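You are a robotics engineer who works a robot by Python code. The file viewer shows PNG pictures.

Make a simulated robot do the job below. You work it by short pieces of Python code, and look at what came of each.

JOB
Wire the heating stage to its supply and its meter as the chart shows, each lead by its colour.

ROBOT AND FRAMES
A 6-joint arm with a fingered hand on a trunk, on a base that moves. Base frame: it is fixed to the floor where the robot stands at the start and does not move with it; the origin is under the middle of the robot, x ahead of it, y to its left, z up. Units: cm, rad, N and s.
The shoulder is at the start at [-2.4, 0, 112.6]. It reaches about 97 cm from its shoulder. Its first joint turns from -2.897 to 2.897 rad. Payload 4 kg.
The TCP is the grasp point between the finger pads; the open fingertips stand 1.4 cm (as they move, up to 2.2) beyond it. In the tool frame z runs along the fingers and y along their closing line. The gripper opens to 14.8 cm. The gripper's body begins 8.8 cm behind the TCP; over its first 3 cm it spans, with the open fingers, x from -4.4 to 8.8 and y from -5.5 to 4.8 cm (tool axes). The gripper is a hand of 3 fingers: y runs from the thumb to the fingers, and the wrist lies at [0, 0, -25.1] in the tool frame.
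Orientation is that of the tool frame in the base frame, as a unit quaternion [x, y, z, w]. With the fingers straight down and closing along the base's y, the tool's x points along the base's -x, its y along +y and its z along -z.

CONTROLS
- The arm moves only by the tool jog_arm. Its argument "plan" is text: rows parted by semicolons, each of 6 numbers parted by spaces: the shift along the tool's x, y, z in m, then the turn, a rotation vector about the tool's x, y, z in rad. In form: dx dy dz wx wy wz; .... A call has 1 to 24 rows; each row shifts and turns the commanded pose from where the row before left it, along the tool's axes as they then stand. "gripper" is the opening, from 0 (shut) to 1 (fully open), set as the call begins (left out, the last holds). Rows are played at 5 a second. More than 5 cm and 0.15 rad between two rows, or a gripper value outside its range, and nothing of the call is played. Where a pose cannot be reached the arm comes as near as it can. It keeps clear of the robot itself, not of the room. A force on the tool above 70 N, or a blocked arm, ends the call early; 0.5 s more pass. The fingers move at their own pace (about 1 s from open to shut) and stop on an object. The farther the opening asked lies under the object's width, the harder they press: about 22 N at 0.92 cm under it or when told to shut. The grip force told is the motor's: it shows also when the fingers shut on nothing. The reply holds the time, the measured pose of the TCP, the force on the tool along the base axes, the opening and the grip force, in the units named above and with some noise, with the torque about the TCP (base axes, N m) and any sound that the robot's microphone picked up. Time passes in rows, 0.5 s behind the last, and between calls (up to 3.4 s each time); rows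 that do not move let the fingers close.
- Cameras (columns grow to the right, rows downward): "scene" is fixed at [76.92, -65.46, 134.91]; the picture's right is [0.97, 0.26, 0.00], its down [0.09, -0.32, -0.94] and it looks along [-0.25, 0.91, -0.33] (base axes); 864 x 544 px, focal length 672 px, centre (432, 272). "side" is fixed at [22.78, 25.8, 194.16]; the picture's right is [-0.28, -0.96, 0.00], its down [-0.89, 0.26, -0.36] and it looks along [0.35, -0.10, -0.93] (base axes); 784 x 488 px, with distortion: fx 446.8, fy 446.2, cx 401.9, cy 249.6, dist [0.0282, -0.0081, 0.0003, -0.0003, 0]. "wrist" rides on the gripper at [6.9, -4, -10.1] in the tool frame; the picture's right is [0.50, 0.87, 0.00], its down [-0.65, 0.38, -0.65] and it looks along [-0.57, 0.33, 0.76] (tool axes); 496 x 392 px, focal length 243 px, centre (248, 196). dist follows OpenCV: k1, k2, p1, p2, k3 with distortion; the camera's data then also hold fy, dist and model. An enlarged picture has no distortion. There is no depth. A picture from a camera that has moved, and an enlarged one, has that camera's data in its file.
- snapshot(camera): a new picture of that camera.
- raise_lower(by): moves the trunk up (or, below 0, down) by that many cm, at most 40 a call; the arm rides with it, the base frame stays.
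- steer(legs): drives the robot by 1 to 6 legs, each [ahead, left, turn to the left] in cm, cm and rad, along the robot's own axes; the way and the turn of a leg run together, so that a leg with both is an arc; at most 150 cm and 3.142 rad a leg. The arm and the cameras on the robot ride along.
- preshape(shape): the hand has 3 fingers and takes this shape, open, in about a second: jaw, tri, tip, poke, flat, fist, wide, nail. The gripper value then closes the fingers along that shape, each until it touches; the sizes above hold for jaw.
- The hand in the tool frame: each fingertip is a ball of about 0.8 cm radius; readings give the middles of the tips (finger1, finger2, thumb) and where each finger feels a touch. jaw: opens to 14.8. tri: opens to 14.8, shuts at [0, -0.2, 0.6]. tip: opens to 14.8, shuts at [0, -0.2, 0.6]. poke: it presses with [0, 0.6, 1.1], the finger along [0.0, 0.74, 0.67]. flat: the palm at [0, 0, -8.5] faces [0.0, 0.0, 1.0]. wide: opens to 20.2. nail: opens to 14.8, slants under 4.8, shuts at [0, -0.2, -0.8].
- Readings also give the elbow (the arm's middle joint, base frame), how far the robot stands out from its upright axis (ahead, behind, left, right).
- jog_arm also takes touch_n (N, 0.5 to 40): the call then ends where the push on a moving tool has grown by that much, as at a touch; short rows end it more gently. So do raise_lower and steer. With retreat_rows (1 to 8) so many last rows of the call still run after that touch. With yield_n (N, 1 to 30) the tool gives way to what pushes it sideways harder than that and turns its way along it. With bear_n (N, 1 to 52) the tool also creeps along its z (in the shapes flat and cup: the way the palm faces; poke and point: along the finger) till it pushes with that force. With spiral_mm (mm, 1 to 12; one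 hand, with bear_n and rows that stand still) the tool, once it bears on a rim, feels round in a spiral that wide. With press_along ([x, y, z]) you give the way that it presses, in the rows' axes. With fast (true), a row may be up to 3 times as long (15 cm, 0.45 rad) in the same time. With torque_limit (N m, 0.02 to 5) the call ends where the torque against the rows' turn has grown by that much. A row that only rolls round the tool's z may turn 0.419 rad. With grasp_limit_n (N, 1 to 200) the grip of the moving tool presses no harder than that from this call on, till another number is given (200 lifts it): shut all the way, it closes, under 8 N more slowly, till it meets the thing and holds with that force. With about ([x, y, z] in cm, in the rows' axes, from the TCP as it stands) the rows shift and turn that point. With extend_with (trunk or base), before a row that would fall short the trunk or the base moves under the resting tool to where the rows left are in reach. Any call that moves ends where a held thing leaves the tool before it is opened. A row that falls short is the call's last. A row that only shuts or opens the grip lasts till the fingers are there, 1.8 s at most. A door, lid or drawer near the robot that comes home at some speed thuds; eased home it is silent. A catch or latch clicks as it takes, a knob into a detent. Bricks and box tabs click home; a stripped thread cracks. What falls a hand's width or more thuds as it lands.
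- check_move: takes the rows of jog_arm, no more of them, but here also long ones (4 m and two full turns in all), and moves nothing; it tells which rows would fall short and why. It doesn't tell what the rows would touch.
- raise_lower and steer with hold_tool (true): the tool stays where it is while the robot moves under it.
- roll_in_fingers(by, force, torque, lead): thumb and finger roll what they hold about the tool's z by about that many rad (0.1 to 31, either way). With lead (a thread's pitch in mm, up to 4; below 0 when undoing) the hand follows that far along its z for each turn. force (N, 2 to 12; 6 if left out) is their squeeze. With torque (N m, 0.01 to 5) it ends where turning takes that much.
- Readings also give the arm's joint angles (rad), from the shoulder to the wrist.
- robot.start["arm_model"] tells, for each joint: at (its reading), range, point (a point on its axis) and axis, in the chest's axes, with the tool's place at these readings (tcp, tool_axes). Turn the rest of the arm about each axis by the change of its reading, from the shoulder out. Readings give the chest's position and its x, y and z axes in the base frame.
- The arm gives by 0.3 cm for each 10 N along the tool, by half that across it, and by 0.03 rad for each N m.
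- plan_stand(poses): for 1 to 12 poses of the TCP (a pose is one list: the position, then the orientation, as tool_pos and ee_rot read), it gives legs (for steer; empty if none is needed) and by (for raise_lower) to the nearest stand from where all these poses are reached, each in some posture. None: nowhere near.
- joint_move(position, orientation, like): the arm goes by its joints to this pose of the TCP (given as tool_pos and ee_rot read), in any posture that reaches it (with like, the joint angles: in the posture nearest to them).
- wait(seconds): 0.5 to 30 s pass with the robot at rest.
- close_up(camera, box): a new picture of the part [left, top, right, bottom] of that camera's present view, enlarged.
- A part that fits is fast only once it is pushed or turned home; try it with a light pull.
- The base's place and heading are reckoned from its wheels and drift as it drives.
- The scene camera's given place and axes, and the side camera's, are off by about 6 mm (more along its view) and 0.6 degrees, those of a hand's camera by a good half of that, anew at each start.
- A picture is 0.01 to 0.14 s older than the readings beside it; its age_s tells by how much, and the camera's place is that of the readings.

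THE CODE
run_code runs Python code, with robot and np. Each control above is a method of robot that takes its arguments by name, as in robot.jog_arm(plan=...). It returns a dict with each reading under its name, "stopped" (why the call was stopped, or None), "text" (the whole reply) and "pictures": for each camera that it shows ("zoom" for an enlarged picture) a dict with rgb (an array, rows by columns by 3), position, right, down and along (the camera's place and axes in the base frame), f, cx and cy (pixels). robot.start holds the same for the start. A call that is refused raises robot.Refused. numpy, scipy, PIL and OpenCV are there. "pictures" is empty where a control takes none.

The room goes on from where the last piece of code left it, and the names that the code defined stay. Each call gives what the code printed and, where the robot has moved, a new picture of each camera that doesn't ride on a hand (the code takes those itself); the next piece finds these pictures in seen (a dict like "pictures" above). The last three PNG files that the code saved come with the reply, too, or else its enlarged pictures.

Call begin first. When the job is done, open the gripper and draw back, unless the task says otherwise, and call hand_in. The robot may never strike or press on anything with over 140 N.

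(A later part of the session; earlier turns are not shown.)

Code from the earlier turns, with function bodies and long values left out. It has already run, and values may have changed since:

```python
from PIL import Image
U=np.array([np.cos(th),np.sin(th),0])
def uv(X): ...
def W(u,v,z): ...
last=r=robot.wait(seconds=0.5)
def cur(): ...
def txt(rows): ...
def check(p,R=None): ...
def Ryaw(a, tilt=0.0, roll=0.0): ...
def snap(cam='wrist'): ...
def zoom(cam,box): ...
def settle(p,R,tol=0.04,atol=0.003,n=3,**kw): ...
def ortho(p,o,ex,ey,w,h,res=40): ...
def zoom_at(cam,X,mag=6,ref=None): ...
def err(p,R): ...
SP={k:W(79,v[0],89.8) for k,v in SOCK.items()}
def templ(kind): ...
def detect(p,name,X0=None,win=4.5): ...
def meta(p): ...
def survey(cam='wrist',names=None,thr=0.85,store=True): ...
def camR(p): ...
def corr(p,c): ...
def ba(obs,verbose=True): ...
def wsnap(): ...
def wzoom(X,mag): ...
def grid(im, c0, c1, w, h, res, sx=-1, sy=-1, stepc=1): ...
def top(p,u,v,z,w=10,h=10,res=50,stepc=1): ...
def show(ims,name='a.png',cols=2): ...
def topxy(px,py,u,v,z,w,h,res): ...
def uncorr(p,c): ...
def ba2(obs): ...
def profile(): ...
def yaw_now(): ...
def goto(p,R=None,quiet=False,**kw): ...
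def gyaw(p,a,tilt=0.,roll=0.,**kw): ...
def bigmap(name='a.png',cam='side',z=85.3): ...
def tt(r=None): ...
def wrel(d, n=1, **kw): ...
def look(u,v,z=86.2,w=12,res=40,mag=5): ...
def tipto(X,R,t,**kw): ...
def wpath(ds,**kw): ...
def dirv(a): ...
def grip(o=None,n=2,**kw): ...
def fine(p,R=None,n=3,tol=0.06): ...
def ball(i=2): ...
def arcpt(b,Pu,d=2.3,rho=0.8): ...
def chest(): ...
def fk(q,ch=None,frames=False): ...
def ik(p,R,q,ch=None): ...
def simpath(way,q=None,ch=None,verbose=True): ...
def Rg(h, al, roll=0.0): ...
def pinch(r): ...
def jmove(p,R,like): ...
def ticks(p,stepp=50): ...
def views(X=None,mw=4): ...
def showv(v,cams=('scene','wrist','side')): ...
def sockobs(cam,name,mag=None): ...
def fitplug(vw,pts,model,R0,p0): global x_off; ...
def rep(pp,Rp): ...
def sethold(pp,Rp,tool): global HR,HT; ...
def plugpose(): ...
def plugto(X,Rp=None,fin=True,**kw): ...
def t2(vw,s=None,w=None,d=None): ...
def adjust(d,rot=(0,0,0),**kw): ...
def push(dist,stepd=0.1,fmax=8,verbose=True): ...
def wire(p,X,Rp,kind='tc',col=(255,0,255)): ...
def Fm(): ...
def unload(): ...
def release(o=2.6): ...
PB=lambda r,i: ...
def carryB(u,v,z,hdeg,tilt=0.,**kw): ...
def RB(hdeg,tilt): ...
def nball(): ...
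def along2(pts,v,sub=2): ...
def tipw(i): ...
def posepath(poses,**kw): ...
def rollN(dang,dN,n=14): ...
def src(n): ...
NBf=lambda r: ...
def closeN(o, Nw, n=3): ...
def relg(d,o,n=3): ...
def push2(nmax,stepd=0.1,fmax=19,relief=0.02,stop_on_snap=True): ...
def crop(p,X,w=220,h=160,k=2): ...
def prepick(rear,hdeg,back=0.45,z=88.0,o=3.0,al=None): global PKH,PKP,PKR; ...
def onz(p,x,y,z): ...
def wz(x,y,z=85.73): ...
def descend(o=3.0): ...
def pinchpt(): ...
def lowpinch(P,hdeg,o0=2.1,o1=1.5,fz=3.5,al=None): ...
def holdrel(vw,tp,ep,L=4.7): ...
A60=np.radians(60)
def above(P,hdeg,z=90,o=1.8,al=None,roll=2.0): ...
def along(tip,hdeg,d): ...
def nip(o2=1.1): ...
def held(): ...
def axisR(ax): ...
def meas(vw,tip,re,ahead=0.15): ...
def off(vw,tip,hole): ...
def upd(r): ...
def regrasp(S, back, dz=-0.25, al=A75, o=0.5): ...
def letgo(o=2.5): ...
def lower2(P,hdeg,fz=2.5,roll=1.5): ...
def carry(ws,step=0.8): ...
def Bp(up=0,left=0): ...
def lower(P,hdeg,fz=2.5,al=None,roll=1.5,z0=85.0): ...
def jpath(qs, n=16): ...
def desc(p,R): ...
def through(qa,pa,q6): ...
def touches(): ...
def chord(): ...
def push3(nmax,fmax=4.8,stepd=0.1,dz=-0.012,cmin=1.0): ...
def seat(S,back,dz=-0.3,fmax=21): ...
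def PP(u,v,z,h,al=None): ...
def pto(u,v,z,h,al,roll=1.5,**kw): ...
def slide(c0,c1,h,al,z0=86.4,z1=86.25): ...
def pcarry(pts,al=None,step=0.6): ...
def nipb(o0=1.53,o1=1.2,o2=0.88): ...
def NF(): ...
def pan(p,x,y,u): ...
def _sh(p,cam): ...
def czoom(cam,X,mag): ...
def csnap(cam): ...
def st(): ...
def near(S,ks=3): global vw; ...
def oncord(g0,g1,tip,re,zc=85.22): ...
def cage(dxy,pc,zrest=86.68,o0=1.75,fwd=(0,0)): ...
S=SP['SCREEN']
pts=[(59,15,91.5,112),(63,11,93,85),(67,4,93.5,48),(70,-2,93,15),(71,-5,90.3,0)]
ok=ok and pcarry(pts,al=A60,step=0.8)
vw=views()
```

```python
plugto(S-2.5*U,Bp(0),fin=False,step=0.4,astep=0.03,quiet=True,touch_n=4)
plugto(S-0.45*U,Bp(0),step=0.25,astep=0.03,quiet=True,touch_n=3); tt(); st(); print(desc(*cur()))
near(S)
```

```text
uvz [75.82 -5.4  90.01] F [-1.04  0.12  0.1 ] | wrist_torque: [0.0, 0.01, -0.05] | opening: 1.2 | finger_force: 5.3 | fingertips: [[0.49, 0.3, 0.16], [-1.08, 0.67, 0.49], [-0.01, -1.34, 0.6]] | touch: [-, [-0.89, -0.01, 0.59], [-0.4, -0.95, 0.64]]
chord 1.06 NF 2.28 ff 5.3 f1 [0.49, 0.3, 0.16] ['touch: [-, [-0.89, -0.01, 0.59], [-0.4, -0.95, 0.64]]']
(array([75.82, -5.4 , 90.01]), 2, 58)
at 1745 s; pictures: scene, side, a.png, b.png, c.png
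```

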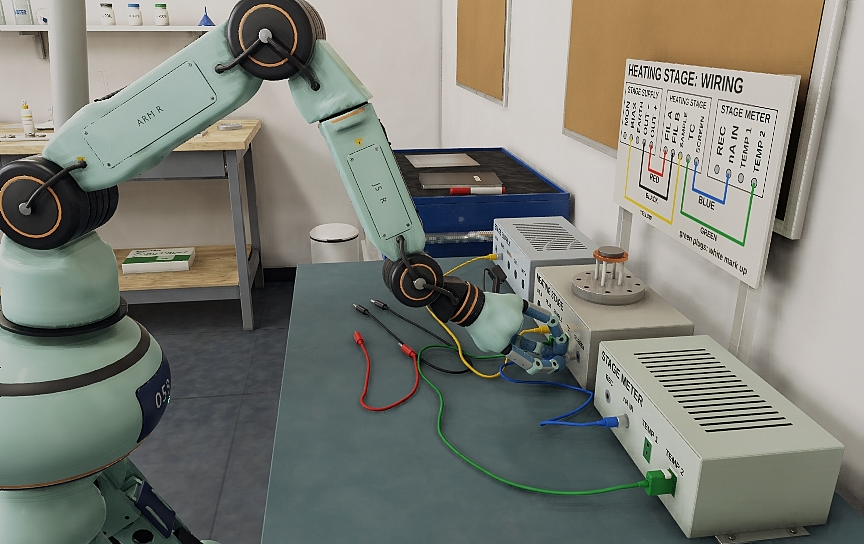

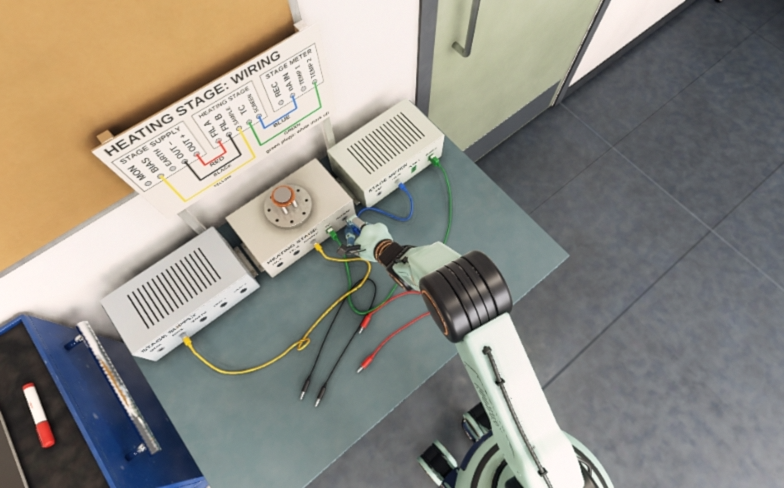

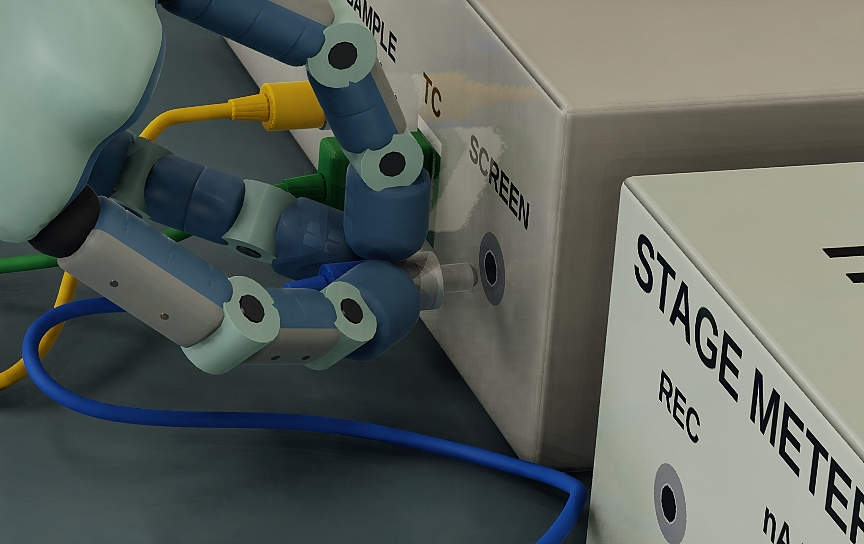

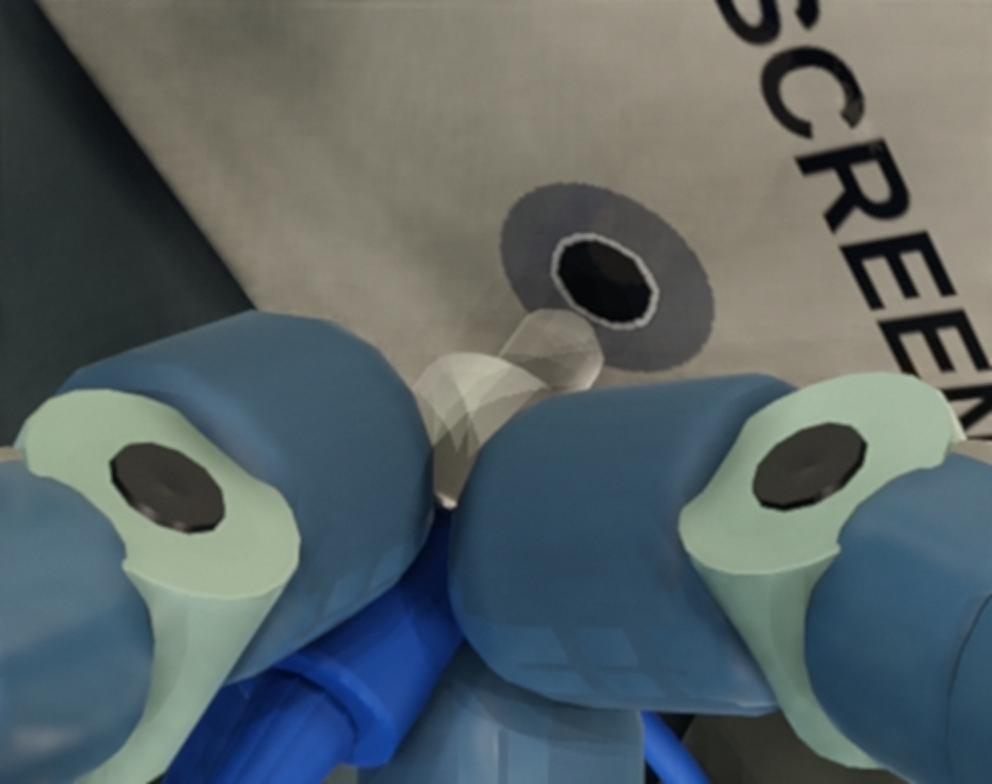

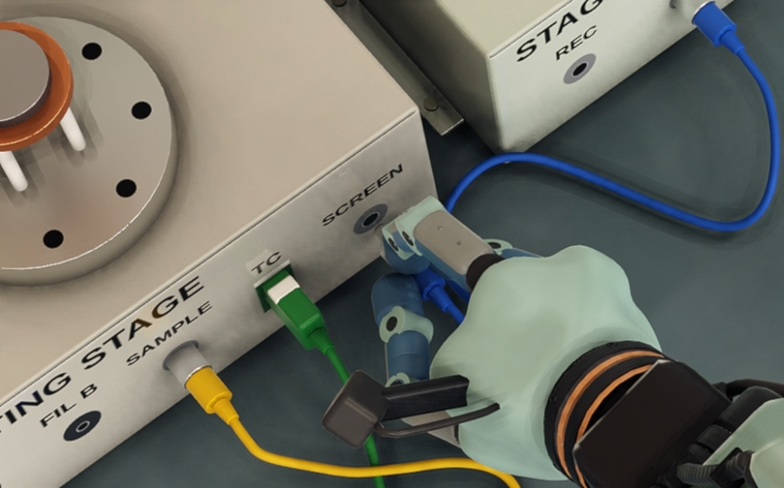

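```python
d=off(vw,dict(s=(477,277),w=(567,341)),dict(s=(490,269),w=(605,281)))
wrel((max(d[0]-0.15,0),d[1],d[2]),3); tt()
near(S)
```

```text
tip [78.81 -5.35 88.79] hole [79.24 -5.19 88.95] off [0.43 0.16 0.16]
uvz [76.15 -5.15 90.17] F [ 0.14 -0.93  0.  ] | wrist_torque: [0.02, 0.02, 0.03] | opening: 1.19 | finger_force: 5.6 | fingertips: [[0.49, 0.3, 0.16], [-1.08, 0.67, 0.49], [-0.01, -1.34, 0.6]] | touch: [-, [-0.88, 0.21, 0.65], [-0.39, -0.97, 0.69]]
at 1746 s; pictures: scene, side, a.png, b.png, c.png
```

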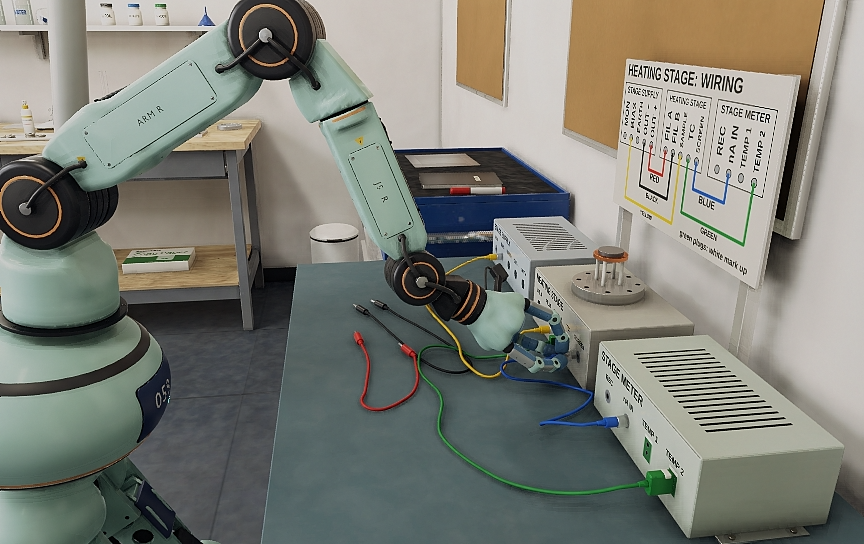

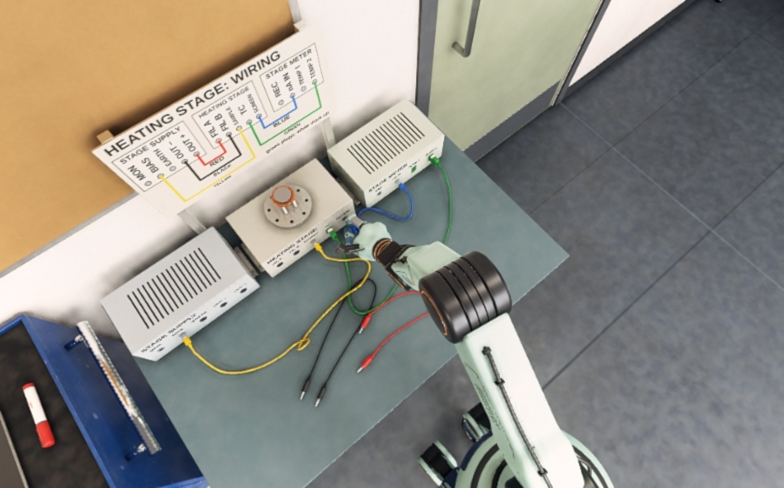

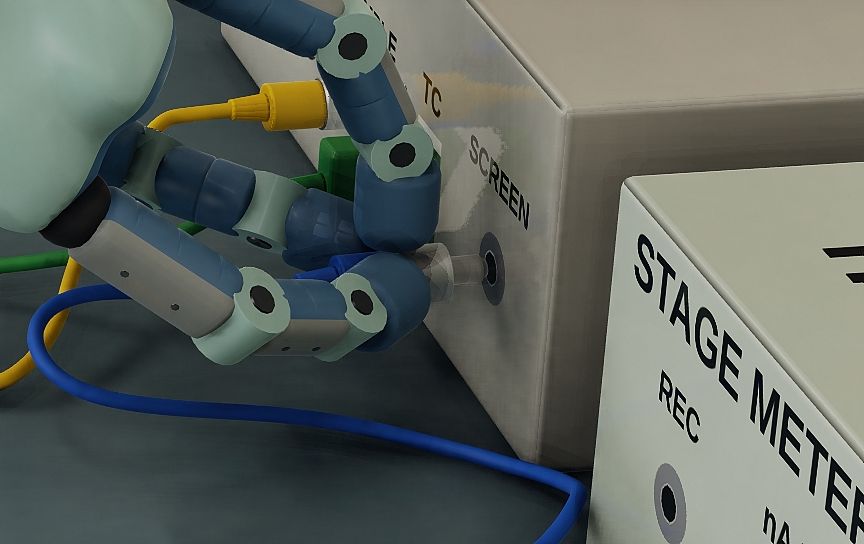

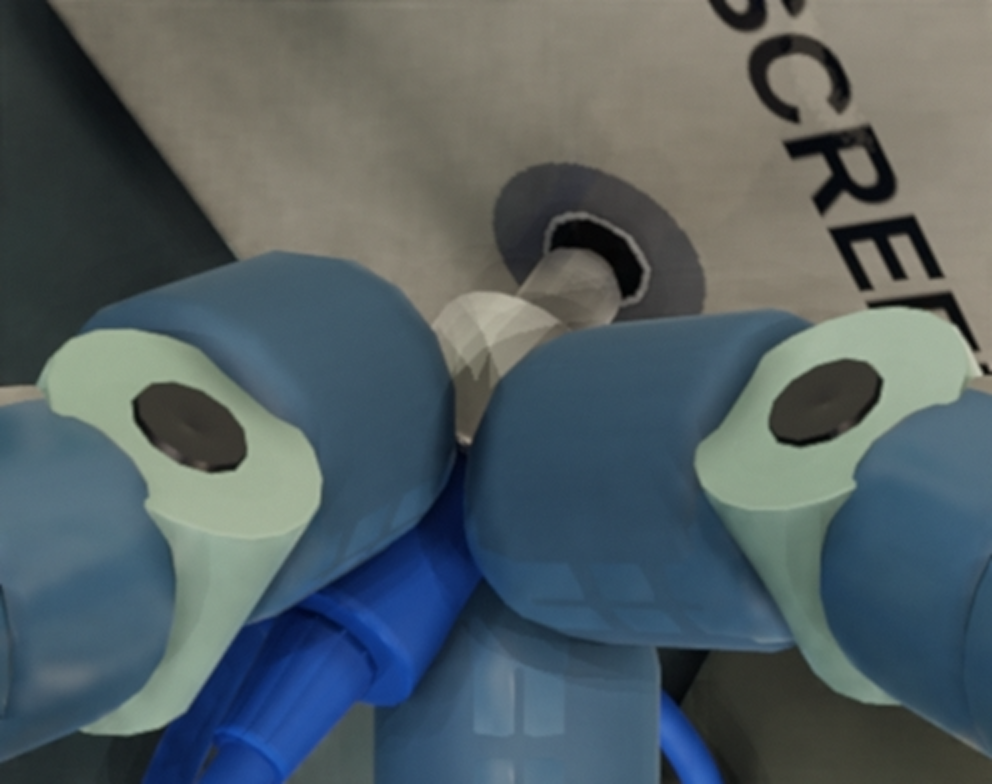

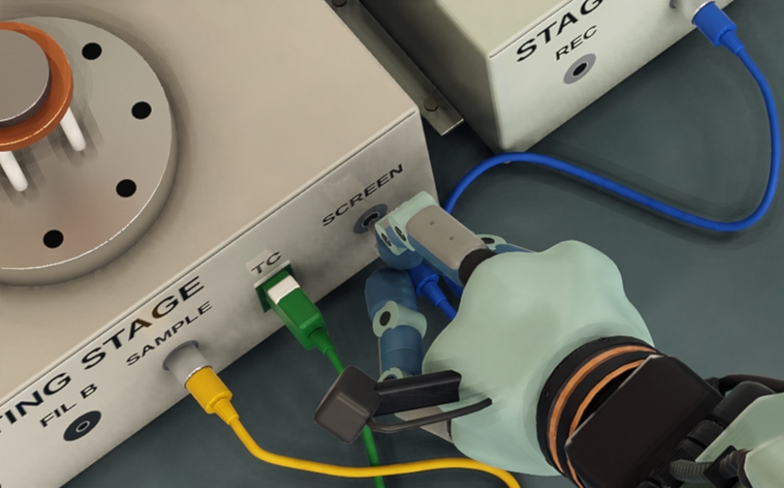

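```python
push3(14,fmax=6.0,cmin=0.95); st()
near(S)
```

```text
[79.21 -4.93 89.01] F [-0.17 -0.06 -0.03] ff 4.6 chord 1.17 NF 2.28
[79.24 -4.98 89.1 ] F [ 0.17 -0.13 -0.34] ff 4.9 chord 1.31 NF 2.28
[79.47 -4.9  89.13] F [-1.32  0.09 -0.16] ff 5.3 chord 1.32 NF 2.28
[79.52 -4.9  89.15] F [-1.43  0.46 -0.14] ff 5.0 chord 1.29 NF 2.28
[79.53 -5.   88.94] F [-1.98  0.15 -0.05] ff 9.6 chord 1.11 NF 2.25
[79.69 -4.95 89.01] F [-2.81 -0.47  0.43] ff 9.9 chord 1.12 NF 2.18
[79.73 -4.97 89.03] F [-3.64  0.09  0.51] ff 10.4 chord 1.16 NF 2.18
[79.81 -4.96 88.82] F [-4.41 -0.23  0.5 ] ff 10.3 chord 1.24 NF 2.18
[79.86 -4.93 88.79] F [-5.83 -0.35  2.24] ff 10.6 chord 1.18 NF 2.18
[79.88 -4.97 88.79] F [-6.5   0.4   2.21] ff 10.0 chord 1.17 NF 2.18
chord 1.17 NF 2.18 ff 10.0 f1 [0.24, 0.07, 0.05] ['touch: [[-0.12, -0.17, 0.85], [-0.95, 0.12, 0.68], [-0.41, -0.91, 0.59]]']
at 1754 s; pictures: scene, side, a.png, b.png, c.png
```

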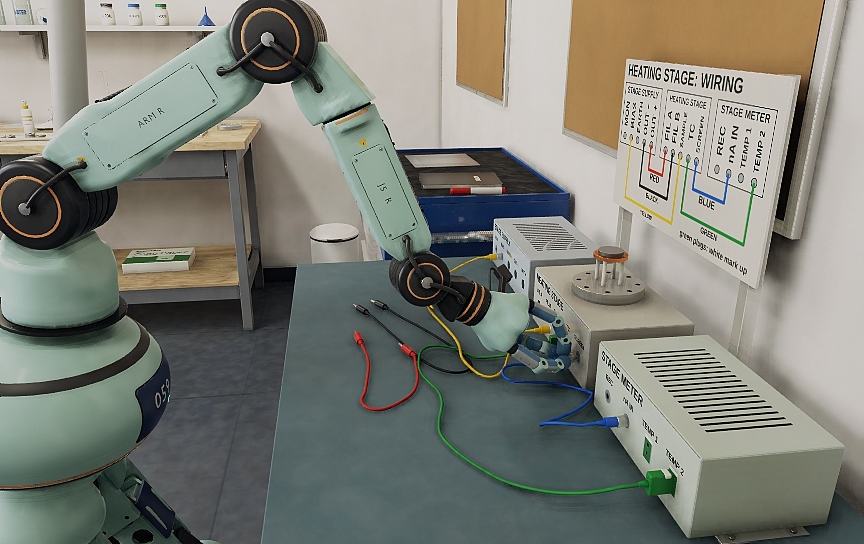

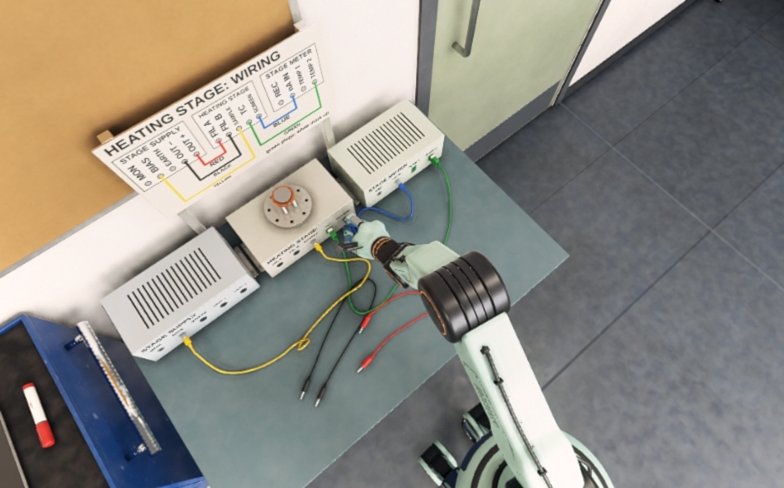

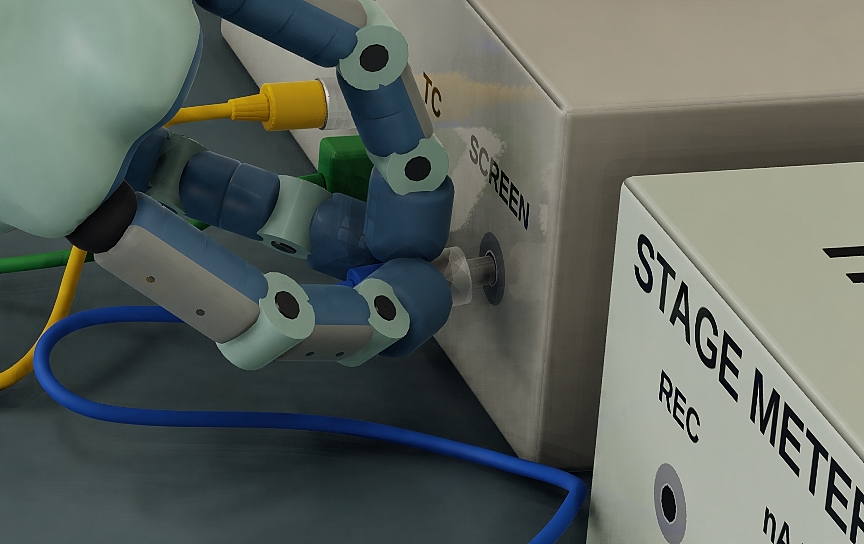

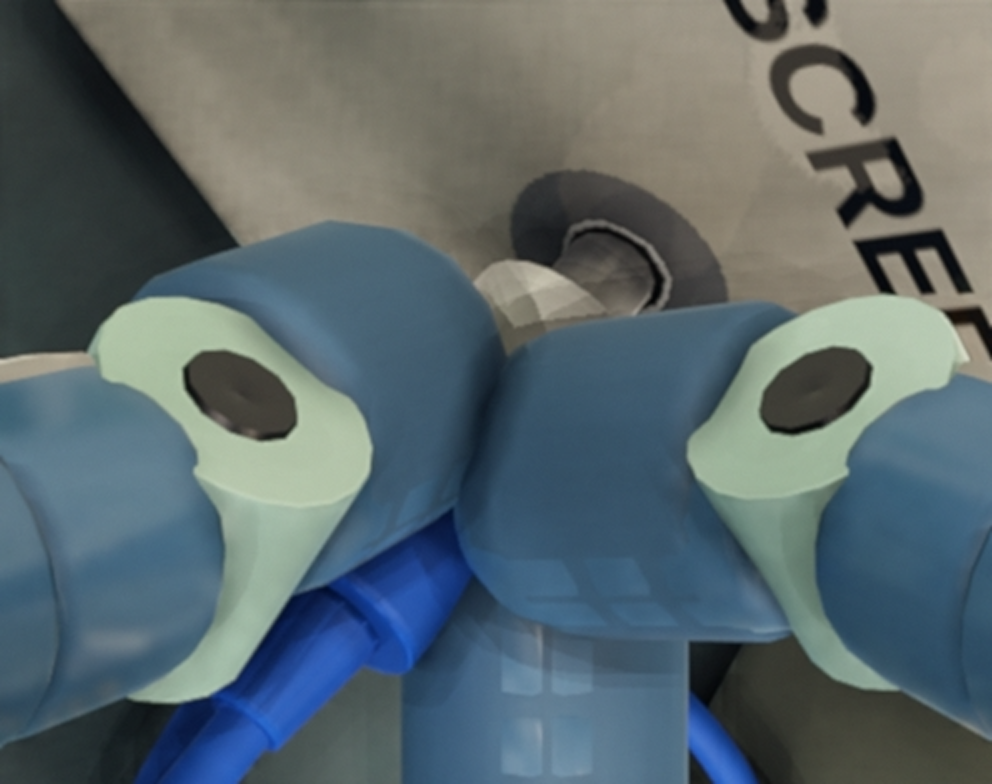

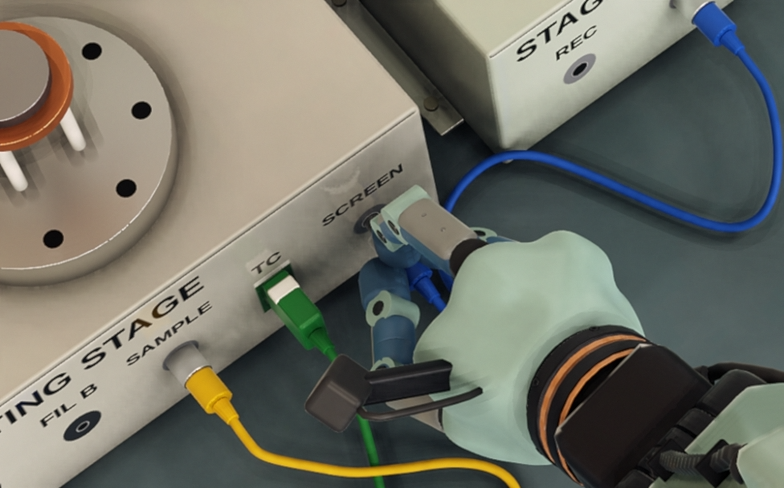

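```python
for i in range(3):
    wrel((0,0,0.09),1); print(Fm(),chord(),last['finger_force'])
push3(5,fmax=7.0,cmin=0.95,dz=0.01); st()
near(S)
```

```text
[-6.65 -0.73  0.92] 1.2454717981552212 10.2
[-5.26 -0.45 -0.06] 1.1058933040759402 9.8
[-4.2  -0.69 -0.05] 1.31829435256319 10.2
[80.09 -4.9  89.1 ] F [-4.7  -0.9   0.27] ff 7.6 chord 1.24 NF 2.15
[80.11 -5.1  89.14] F [-5.67 -0.14  0.72] ff 6.1 chord 1.18 NF 2.15
[80.15 -5.08 89.17] F [-6.59 -0.68  0.43] ff 5.8 chord 1.09 NF 2.06
[80.18 -5.07 89.11] F [-7.14 -0.35  0.72] ff 6.8 chord 1.14 NF 2.06
chord 1.14 NF 2.06 ff 6.8 f1 [0.4, 0.25, 0.2] ['touch: [-, [-1.03, 0.08, 1.02], [-0.36, -0.81, 0.76]]']
at 1763 s; pictures: scene, side, a.png, b.png, c.png
```

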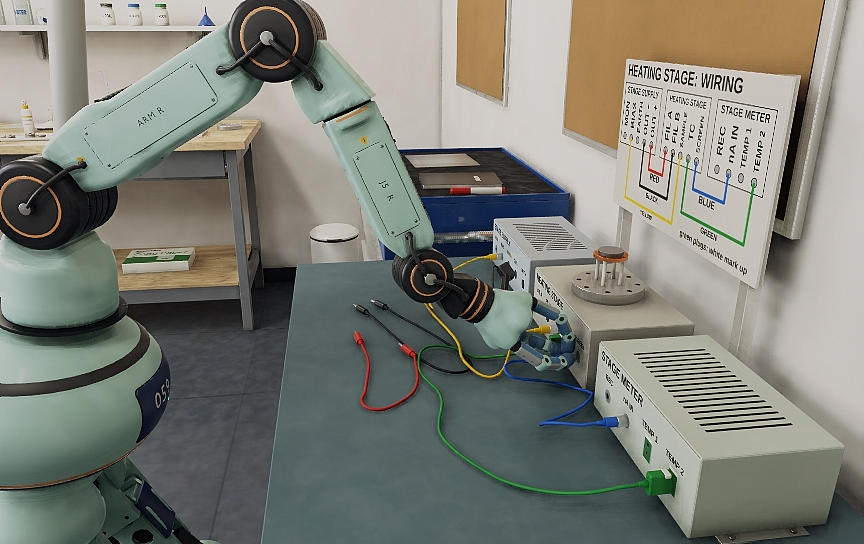

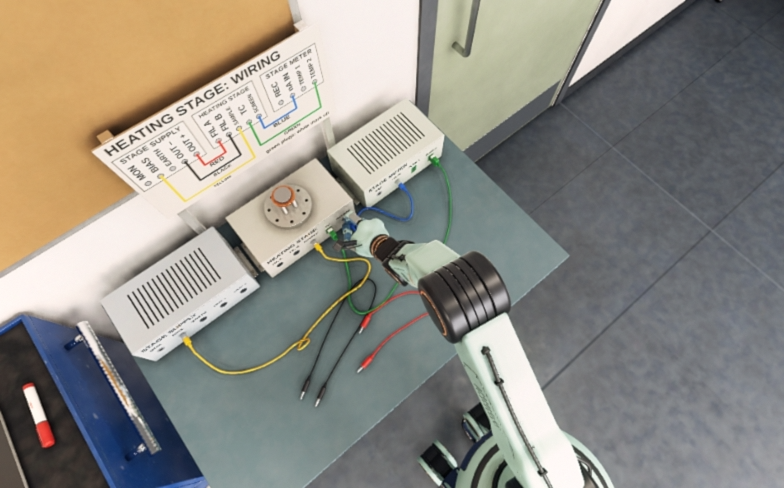

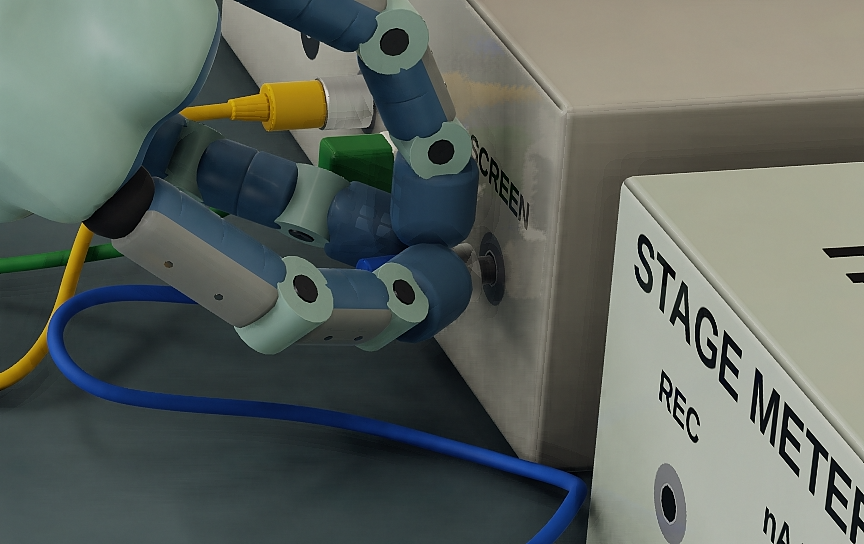

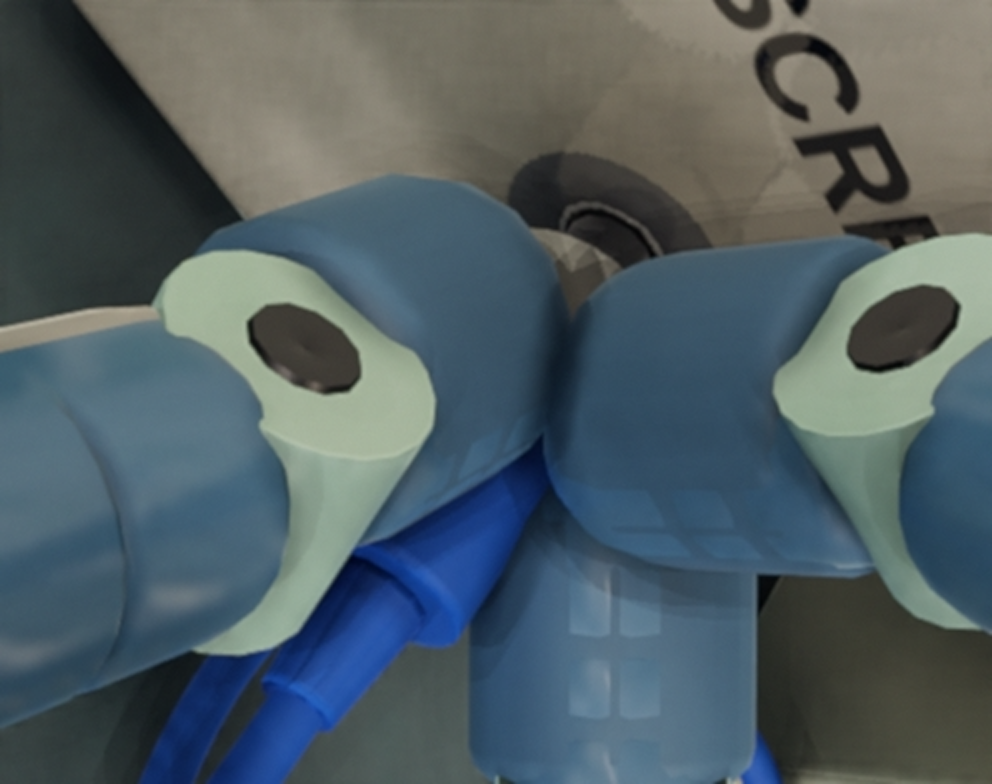

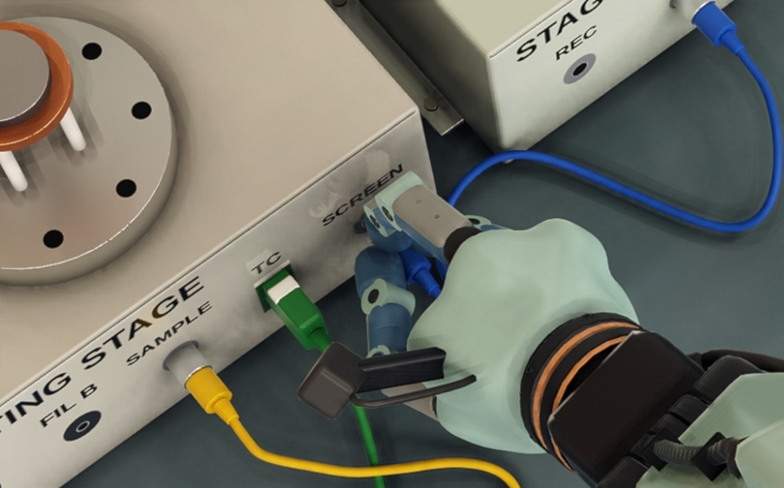

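```python
print(unload())
relg((-0.7,0,0),1.7,2)
relg((-0.4,0,0),2.4,2)
near(S)
```

```text
[-1.09  0.08  1.78]
uvz [76.42 -5.32 90.36] F [ 1.27 -0.33 -0.3 ] | wrist_torque: [0.02, -0.01, -0.01] | opening: 1.63 | finger_force: 0.0 | fingertips: [[1.23, 0.58, 0.49], [-1.31, 0.88, 0.6], [0.0, -1.62, 0.56]]
    [array([77.55, -5.21, 91.25]), array([76.58, -6.72, 89.43]), array([76.44, -3.9 , 89.4 ])]
uvz [75.95 -5.33 90.26] F [0.39 0.16 1.4 ] | wrist_torque: [0.02, 0.0, 0.01] | opening: 2.38 | finger_force: 0.0 | fingertips: [[1.72, 1.05, 0.62], [-1.72, 1.0, 0.62], [-0.01, -2.03, 0.5]]
    [array([77.55, -5.38, 91.64]), array([75.97, -7.03, 89.06]), array([75.8 , -3.56, 89.16])]
at 1771 s; pictures: scene, side, a.png, b.png, c.png
```

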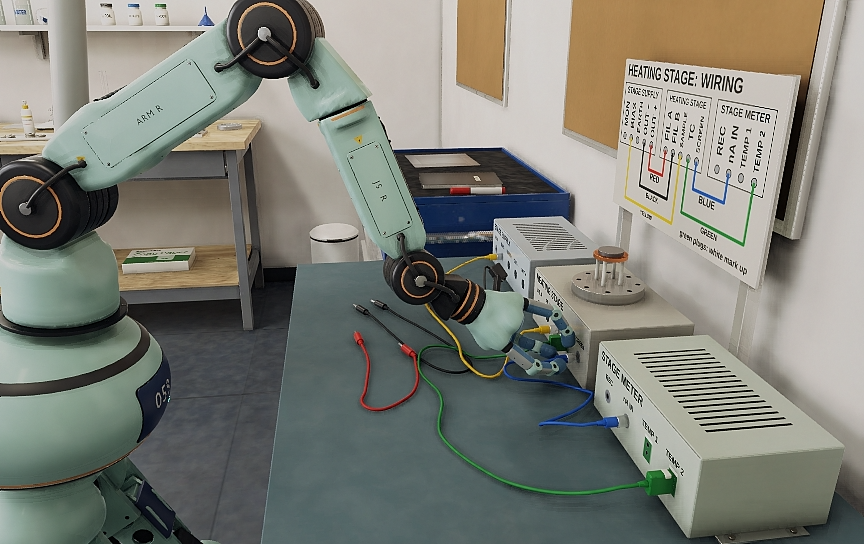

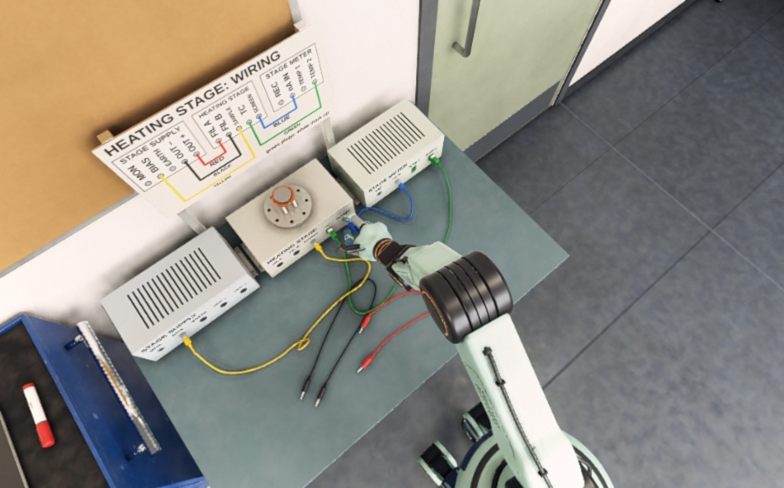

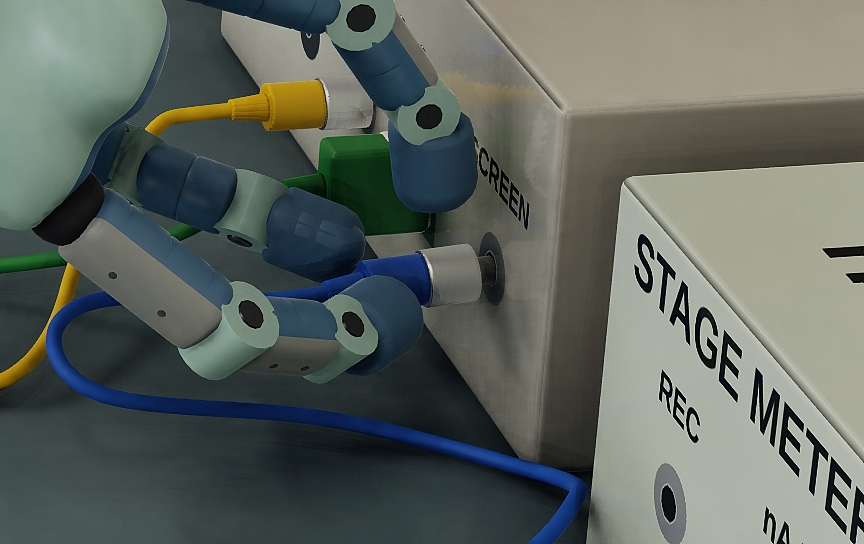

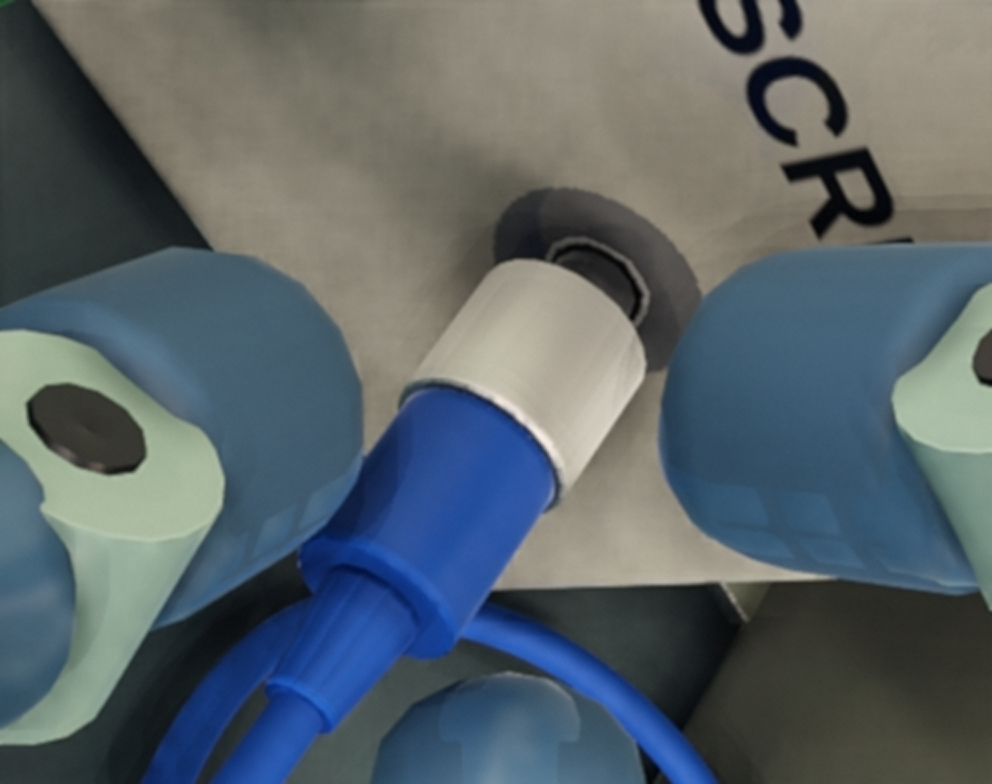

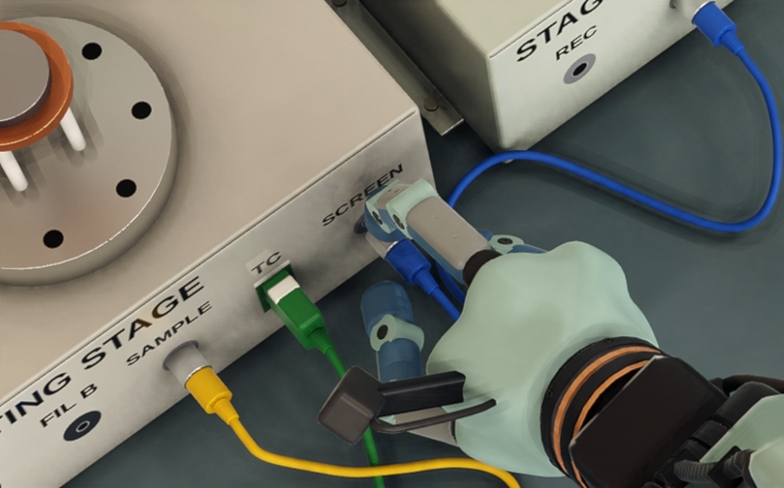

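```python
S2=W(79.27,-5.17,88.85)
hd_=seat(S2,2.8,fmax=20); st()
near(S)
```

```text
uvz [75.98 -5.03 89.31] F [-0.13 -0.05  0.1 ] | wrist_torque: [-0.02, 0.0, -0.01] | opening: 2.38 | finger_force: 0.0 | fingertips: [[1.72, 1.05, 0.62], [-1.72, 1.0, 0.62], [-0.01, -2.03, 0.5]]
[array([77.14, -5.07, 91.07]), array([76.31, -6.75, 88.18]), array([76.17, -3.27, 88.19])]
uvz [75.99 -5.05 89.25] F [ 1.47 -0.63  1.5 ] | wrist_torque: [0.0, -0.01, -0.01] | opening: 1.29 | finger_force: 12.7 | fingertips: [[0.81, 0.61, 0.42], [-1.08, 0.61, 0.48], [0.01, -1.25, 0.52]] | touch: [[0.47, 0.33, 0.59], [-0.5, 0.24, 0.35], [-0.14, -0.73, 0.47]]
[array([76.68, -5.17, 90.1 ]), array([76.28, -6.12, 88.51]), array([76.32, -3.96, 88.51])]
uvz [76.   -5.06 89.25] F [1.4  0.12 0.78] | wrist_torque: [0.03, -0.06, 0.01] | opening: 1.28 | finger_force: 15.5 | fingertips: [[0.81, 0.61, 0.42], [-1.08, 0.61, 0.48], [0.01, -1.25, 0.52]] | touch: [[0.52, 0.32, 0.63], [-0.64, 0.21, 0.42], [-0.09, -0.65, 0.4]]
[79.23 -4.89 89.  ] F [1.36 0.4  0.63] ff 15.8  
[79.42 -5.08 89.12] F [-1.98  0.95  0.34] ff 22.1  
[79.4  -5.04 89.11] F [-2.22  0.23  0.2 ] ff 22.2  
[79.42 -5.04 89.13] F [-3.96  0.55  0.27] ff 21.6  
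[79.44 -5.08 89.13] F [-5.96  0.59  0.3 ] ff 21.7  
[79.56 -4.96 89.12] F [-8.34  0.29  0.08] ff 21.4  
[79.61 -4.94 89.12] F [-10.15   0.06   0.44] ff 22.3  
[79.61 -4.94 89.12] F [-10.09  -0.21  -0.03] ff 22.0  
[79.62 -4.86 89.27] F [-12.08   0.83   0.47] ff 22.1  
   *** heard: snap
[79.94 -4.93 89.2 ] F [-9.89 -0.44 -0.29] ff 22.4 ['heard: snap'] 
[79.99 -4.93 89.18] F [-10.04  -0.1   -0.24] ff 22.0  
[80.05 -4.93 89.04] F [-9.65 -0.28 -0.08] ff 21.6  
[80.06 -4.93 89.03] F [-10.91  -0.46   0.15] ff 22.6  
[80.08 -4.92 89.03] F [-13.16  -0.3   -0.14] ff 21.9  
[80.16 -4.84 89.13] F [-15.82   0.31  -1.49] ff 21.8  
[80.16 -4.84 89.13] F [-16.1   -0.01  -1.52] ff 21.7  
[80.18 -4.84 89.12] F [-20.28  -0.81   0.09] ff 21.8  
uvz [76.95 -5.   89.38] F [-20.28  -0.81   0.09] | wrist_torque: [0.04, -0.03, 0.03] | opening: 1.4 | finger_force: 21.8 | fingertips: [[0.75, 0.54, 0.3], [-1.1, 0.63, 0.39], [0.07, -1.08, 0.39]] | touch: [[0.52, 0.31, 0.62], [-0.67, 0.31, 0.43], [-0.06, -0.69, 0.33]]
chord 1.18 NF 2.07 ff 21.8 f1 [0.75, 0.54, 0.3] ['touch: [[0.52, 0.31, 0.62], [-0.67, 0.31, 0.43], [-0.06, -0.69, 0.33]]']
at 1800 s; pictures: scene, side, a.png, b.png, c.png
```

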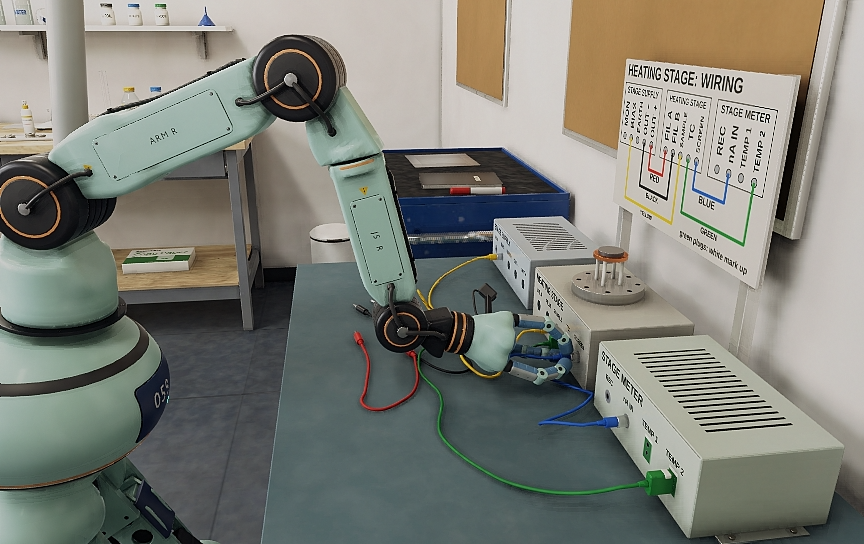

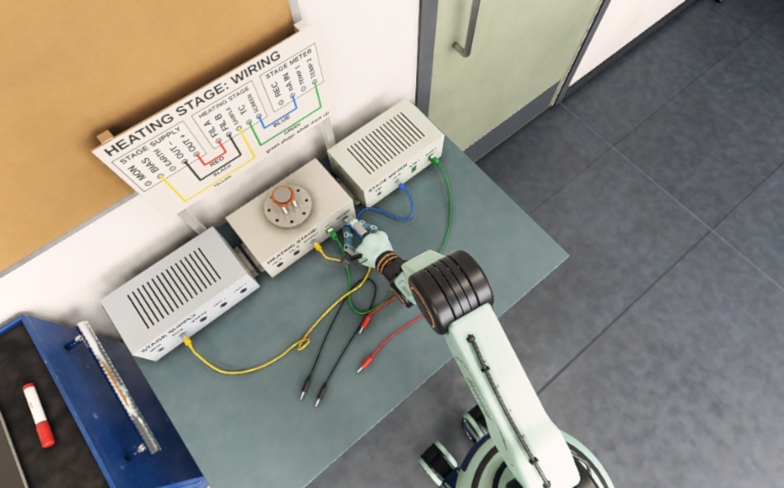

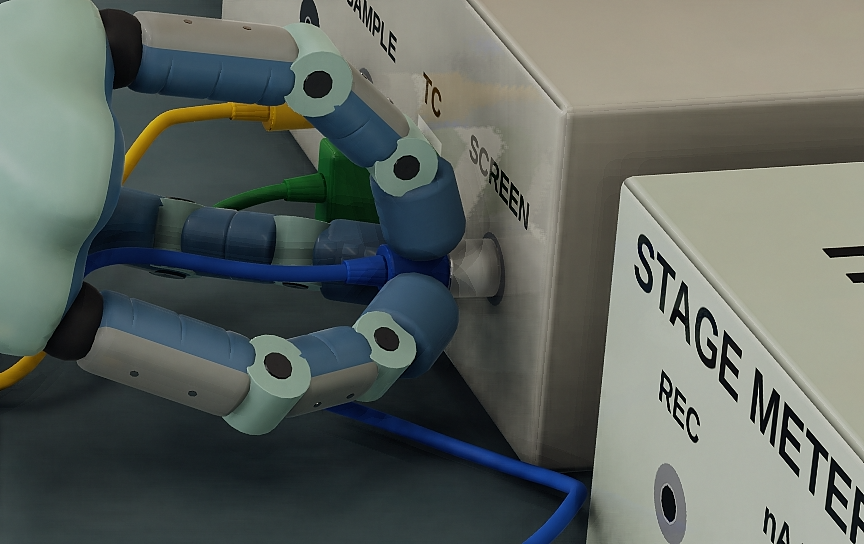

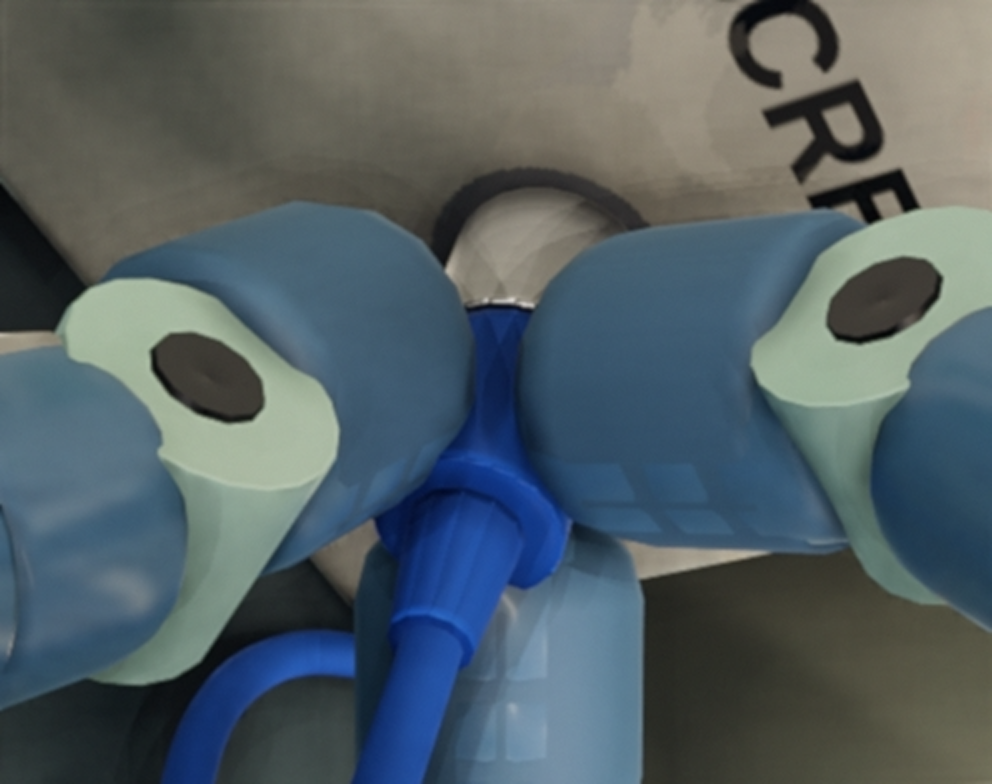

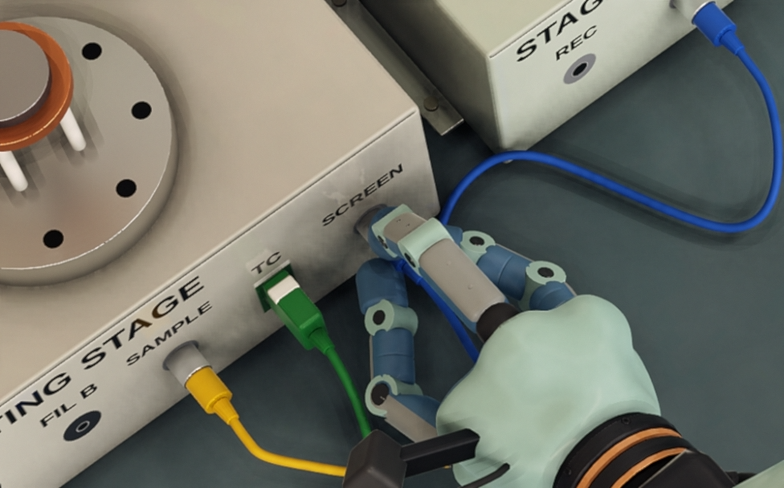

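```python
letgo()
wrel((-2,-6,5),4)
Image.fromarray(crop(czoom('scene',S-1.5*U,6),S-1.5*U,130,90,3)).save('c.png')
bigmap('a.png')
pz=czoom('side',W(52,21,85.7),4)
Image.fromarray(top(pz,52,21,85.7,24,16,40)).save('b.png')
```

```text
unloaded [-1.43 -0.41  0.15]
uvz [76.72 -5.1  89.42] F [-0.96 -0.1  -0.45] | wrist_torque: [0.02, 0.0, -0.01] | opening: 2.53 | finger_force: 0.0 | fingertips: [[1.75, 0.99, 0.53], [-1.76, 1.02, 0.54], [0.04, -1.99, 0.55]]
uvz [71.82 -5.09 96.9 ] F [0.15 0.59 0.2 ] | wrist_torque: [-0.01, -0.01, 0.01] | opening: 2.53 | finger_force: 0.1 | fingertips: [[1.75, 0.99, 0.53], [-1.76, 1.02, 0.54], [0.04, -1.99, 0.55]]
at 1810 s; pictures: scene, side, c.png, a.png, b.png
```

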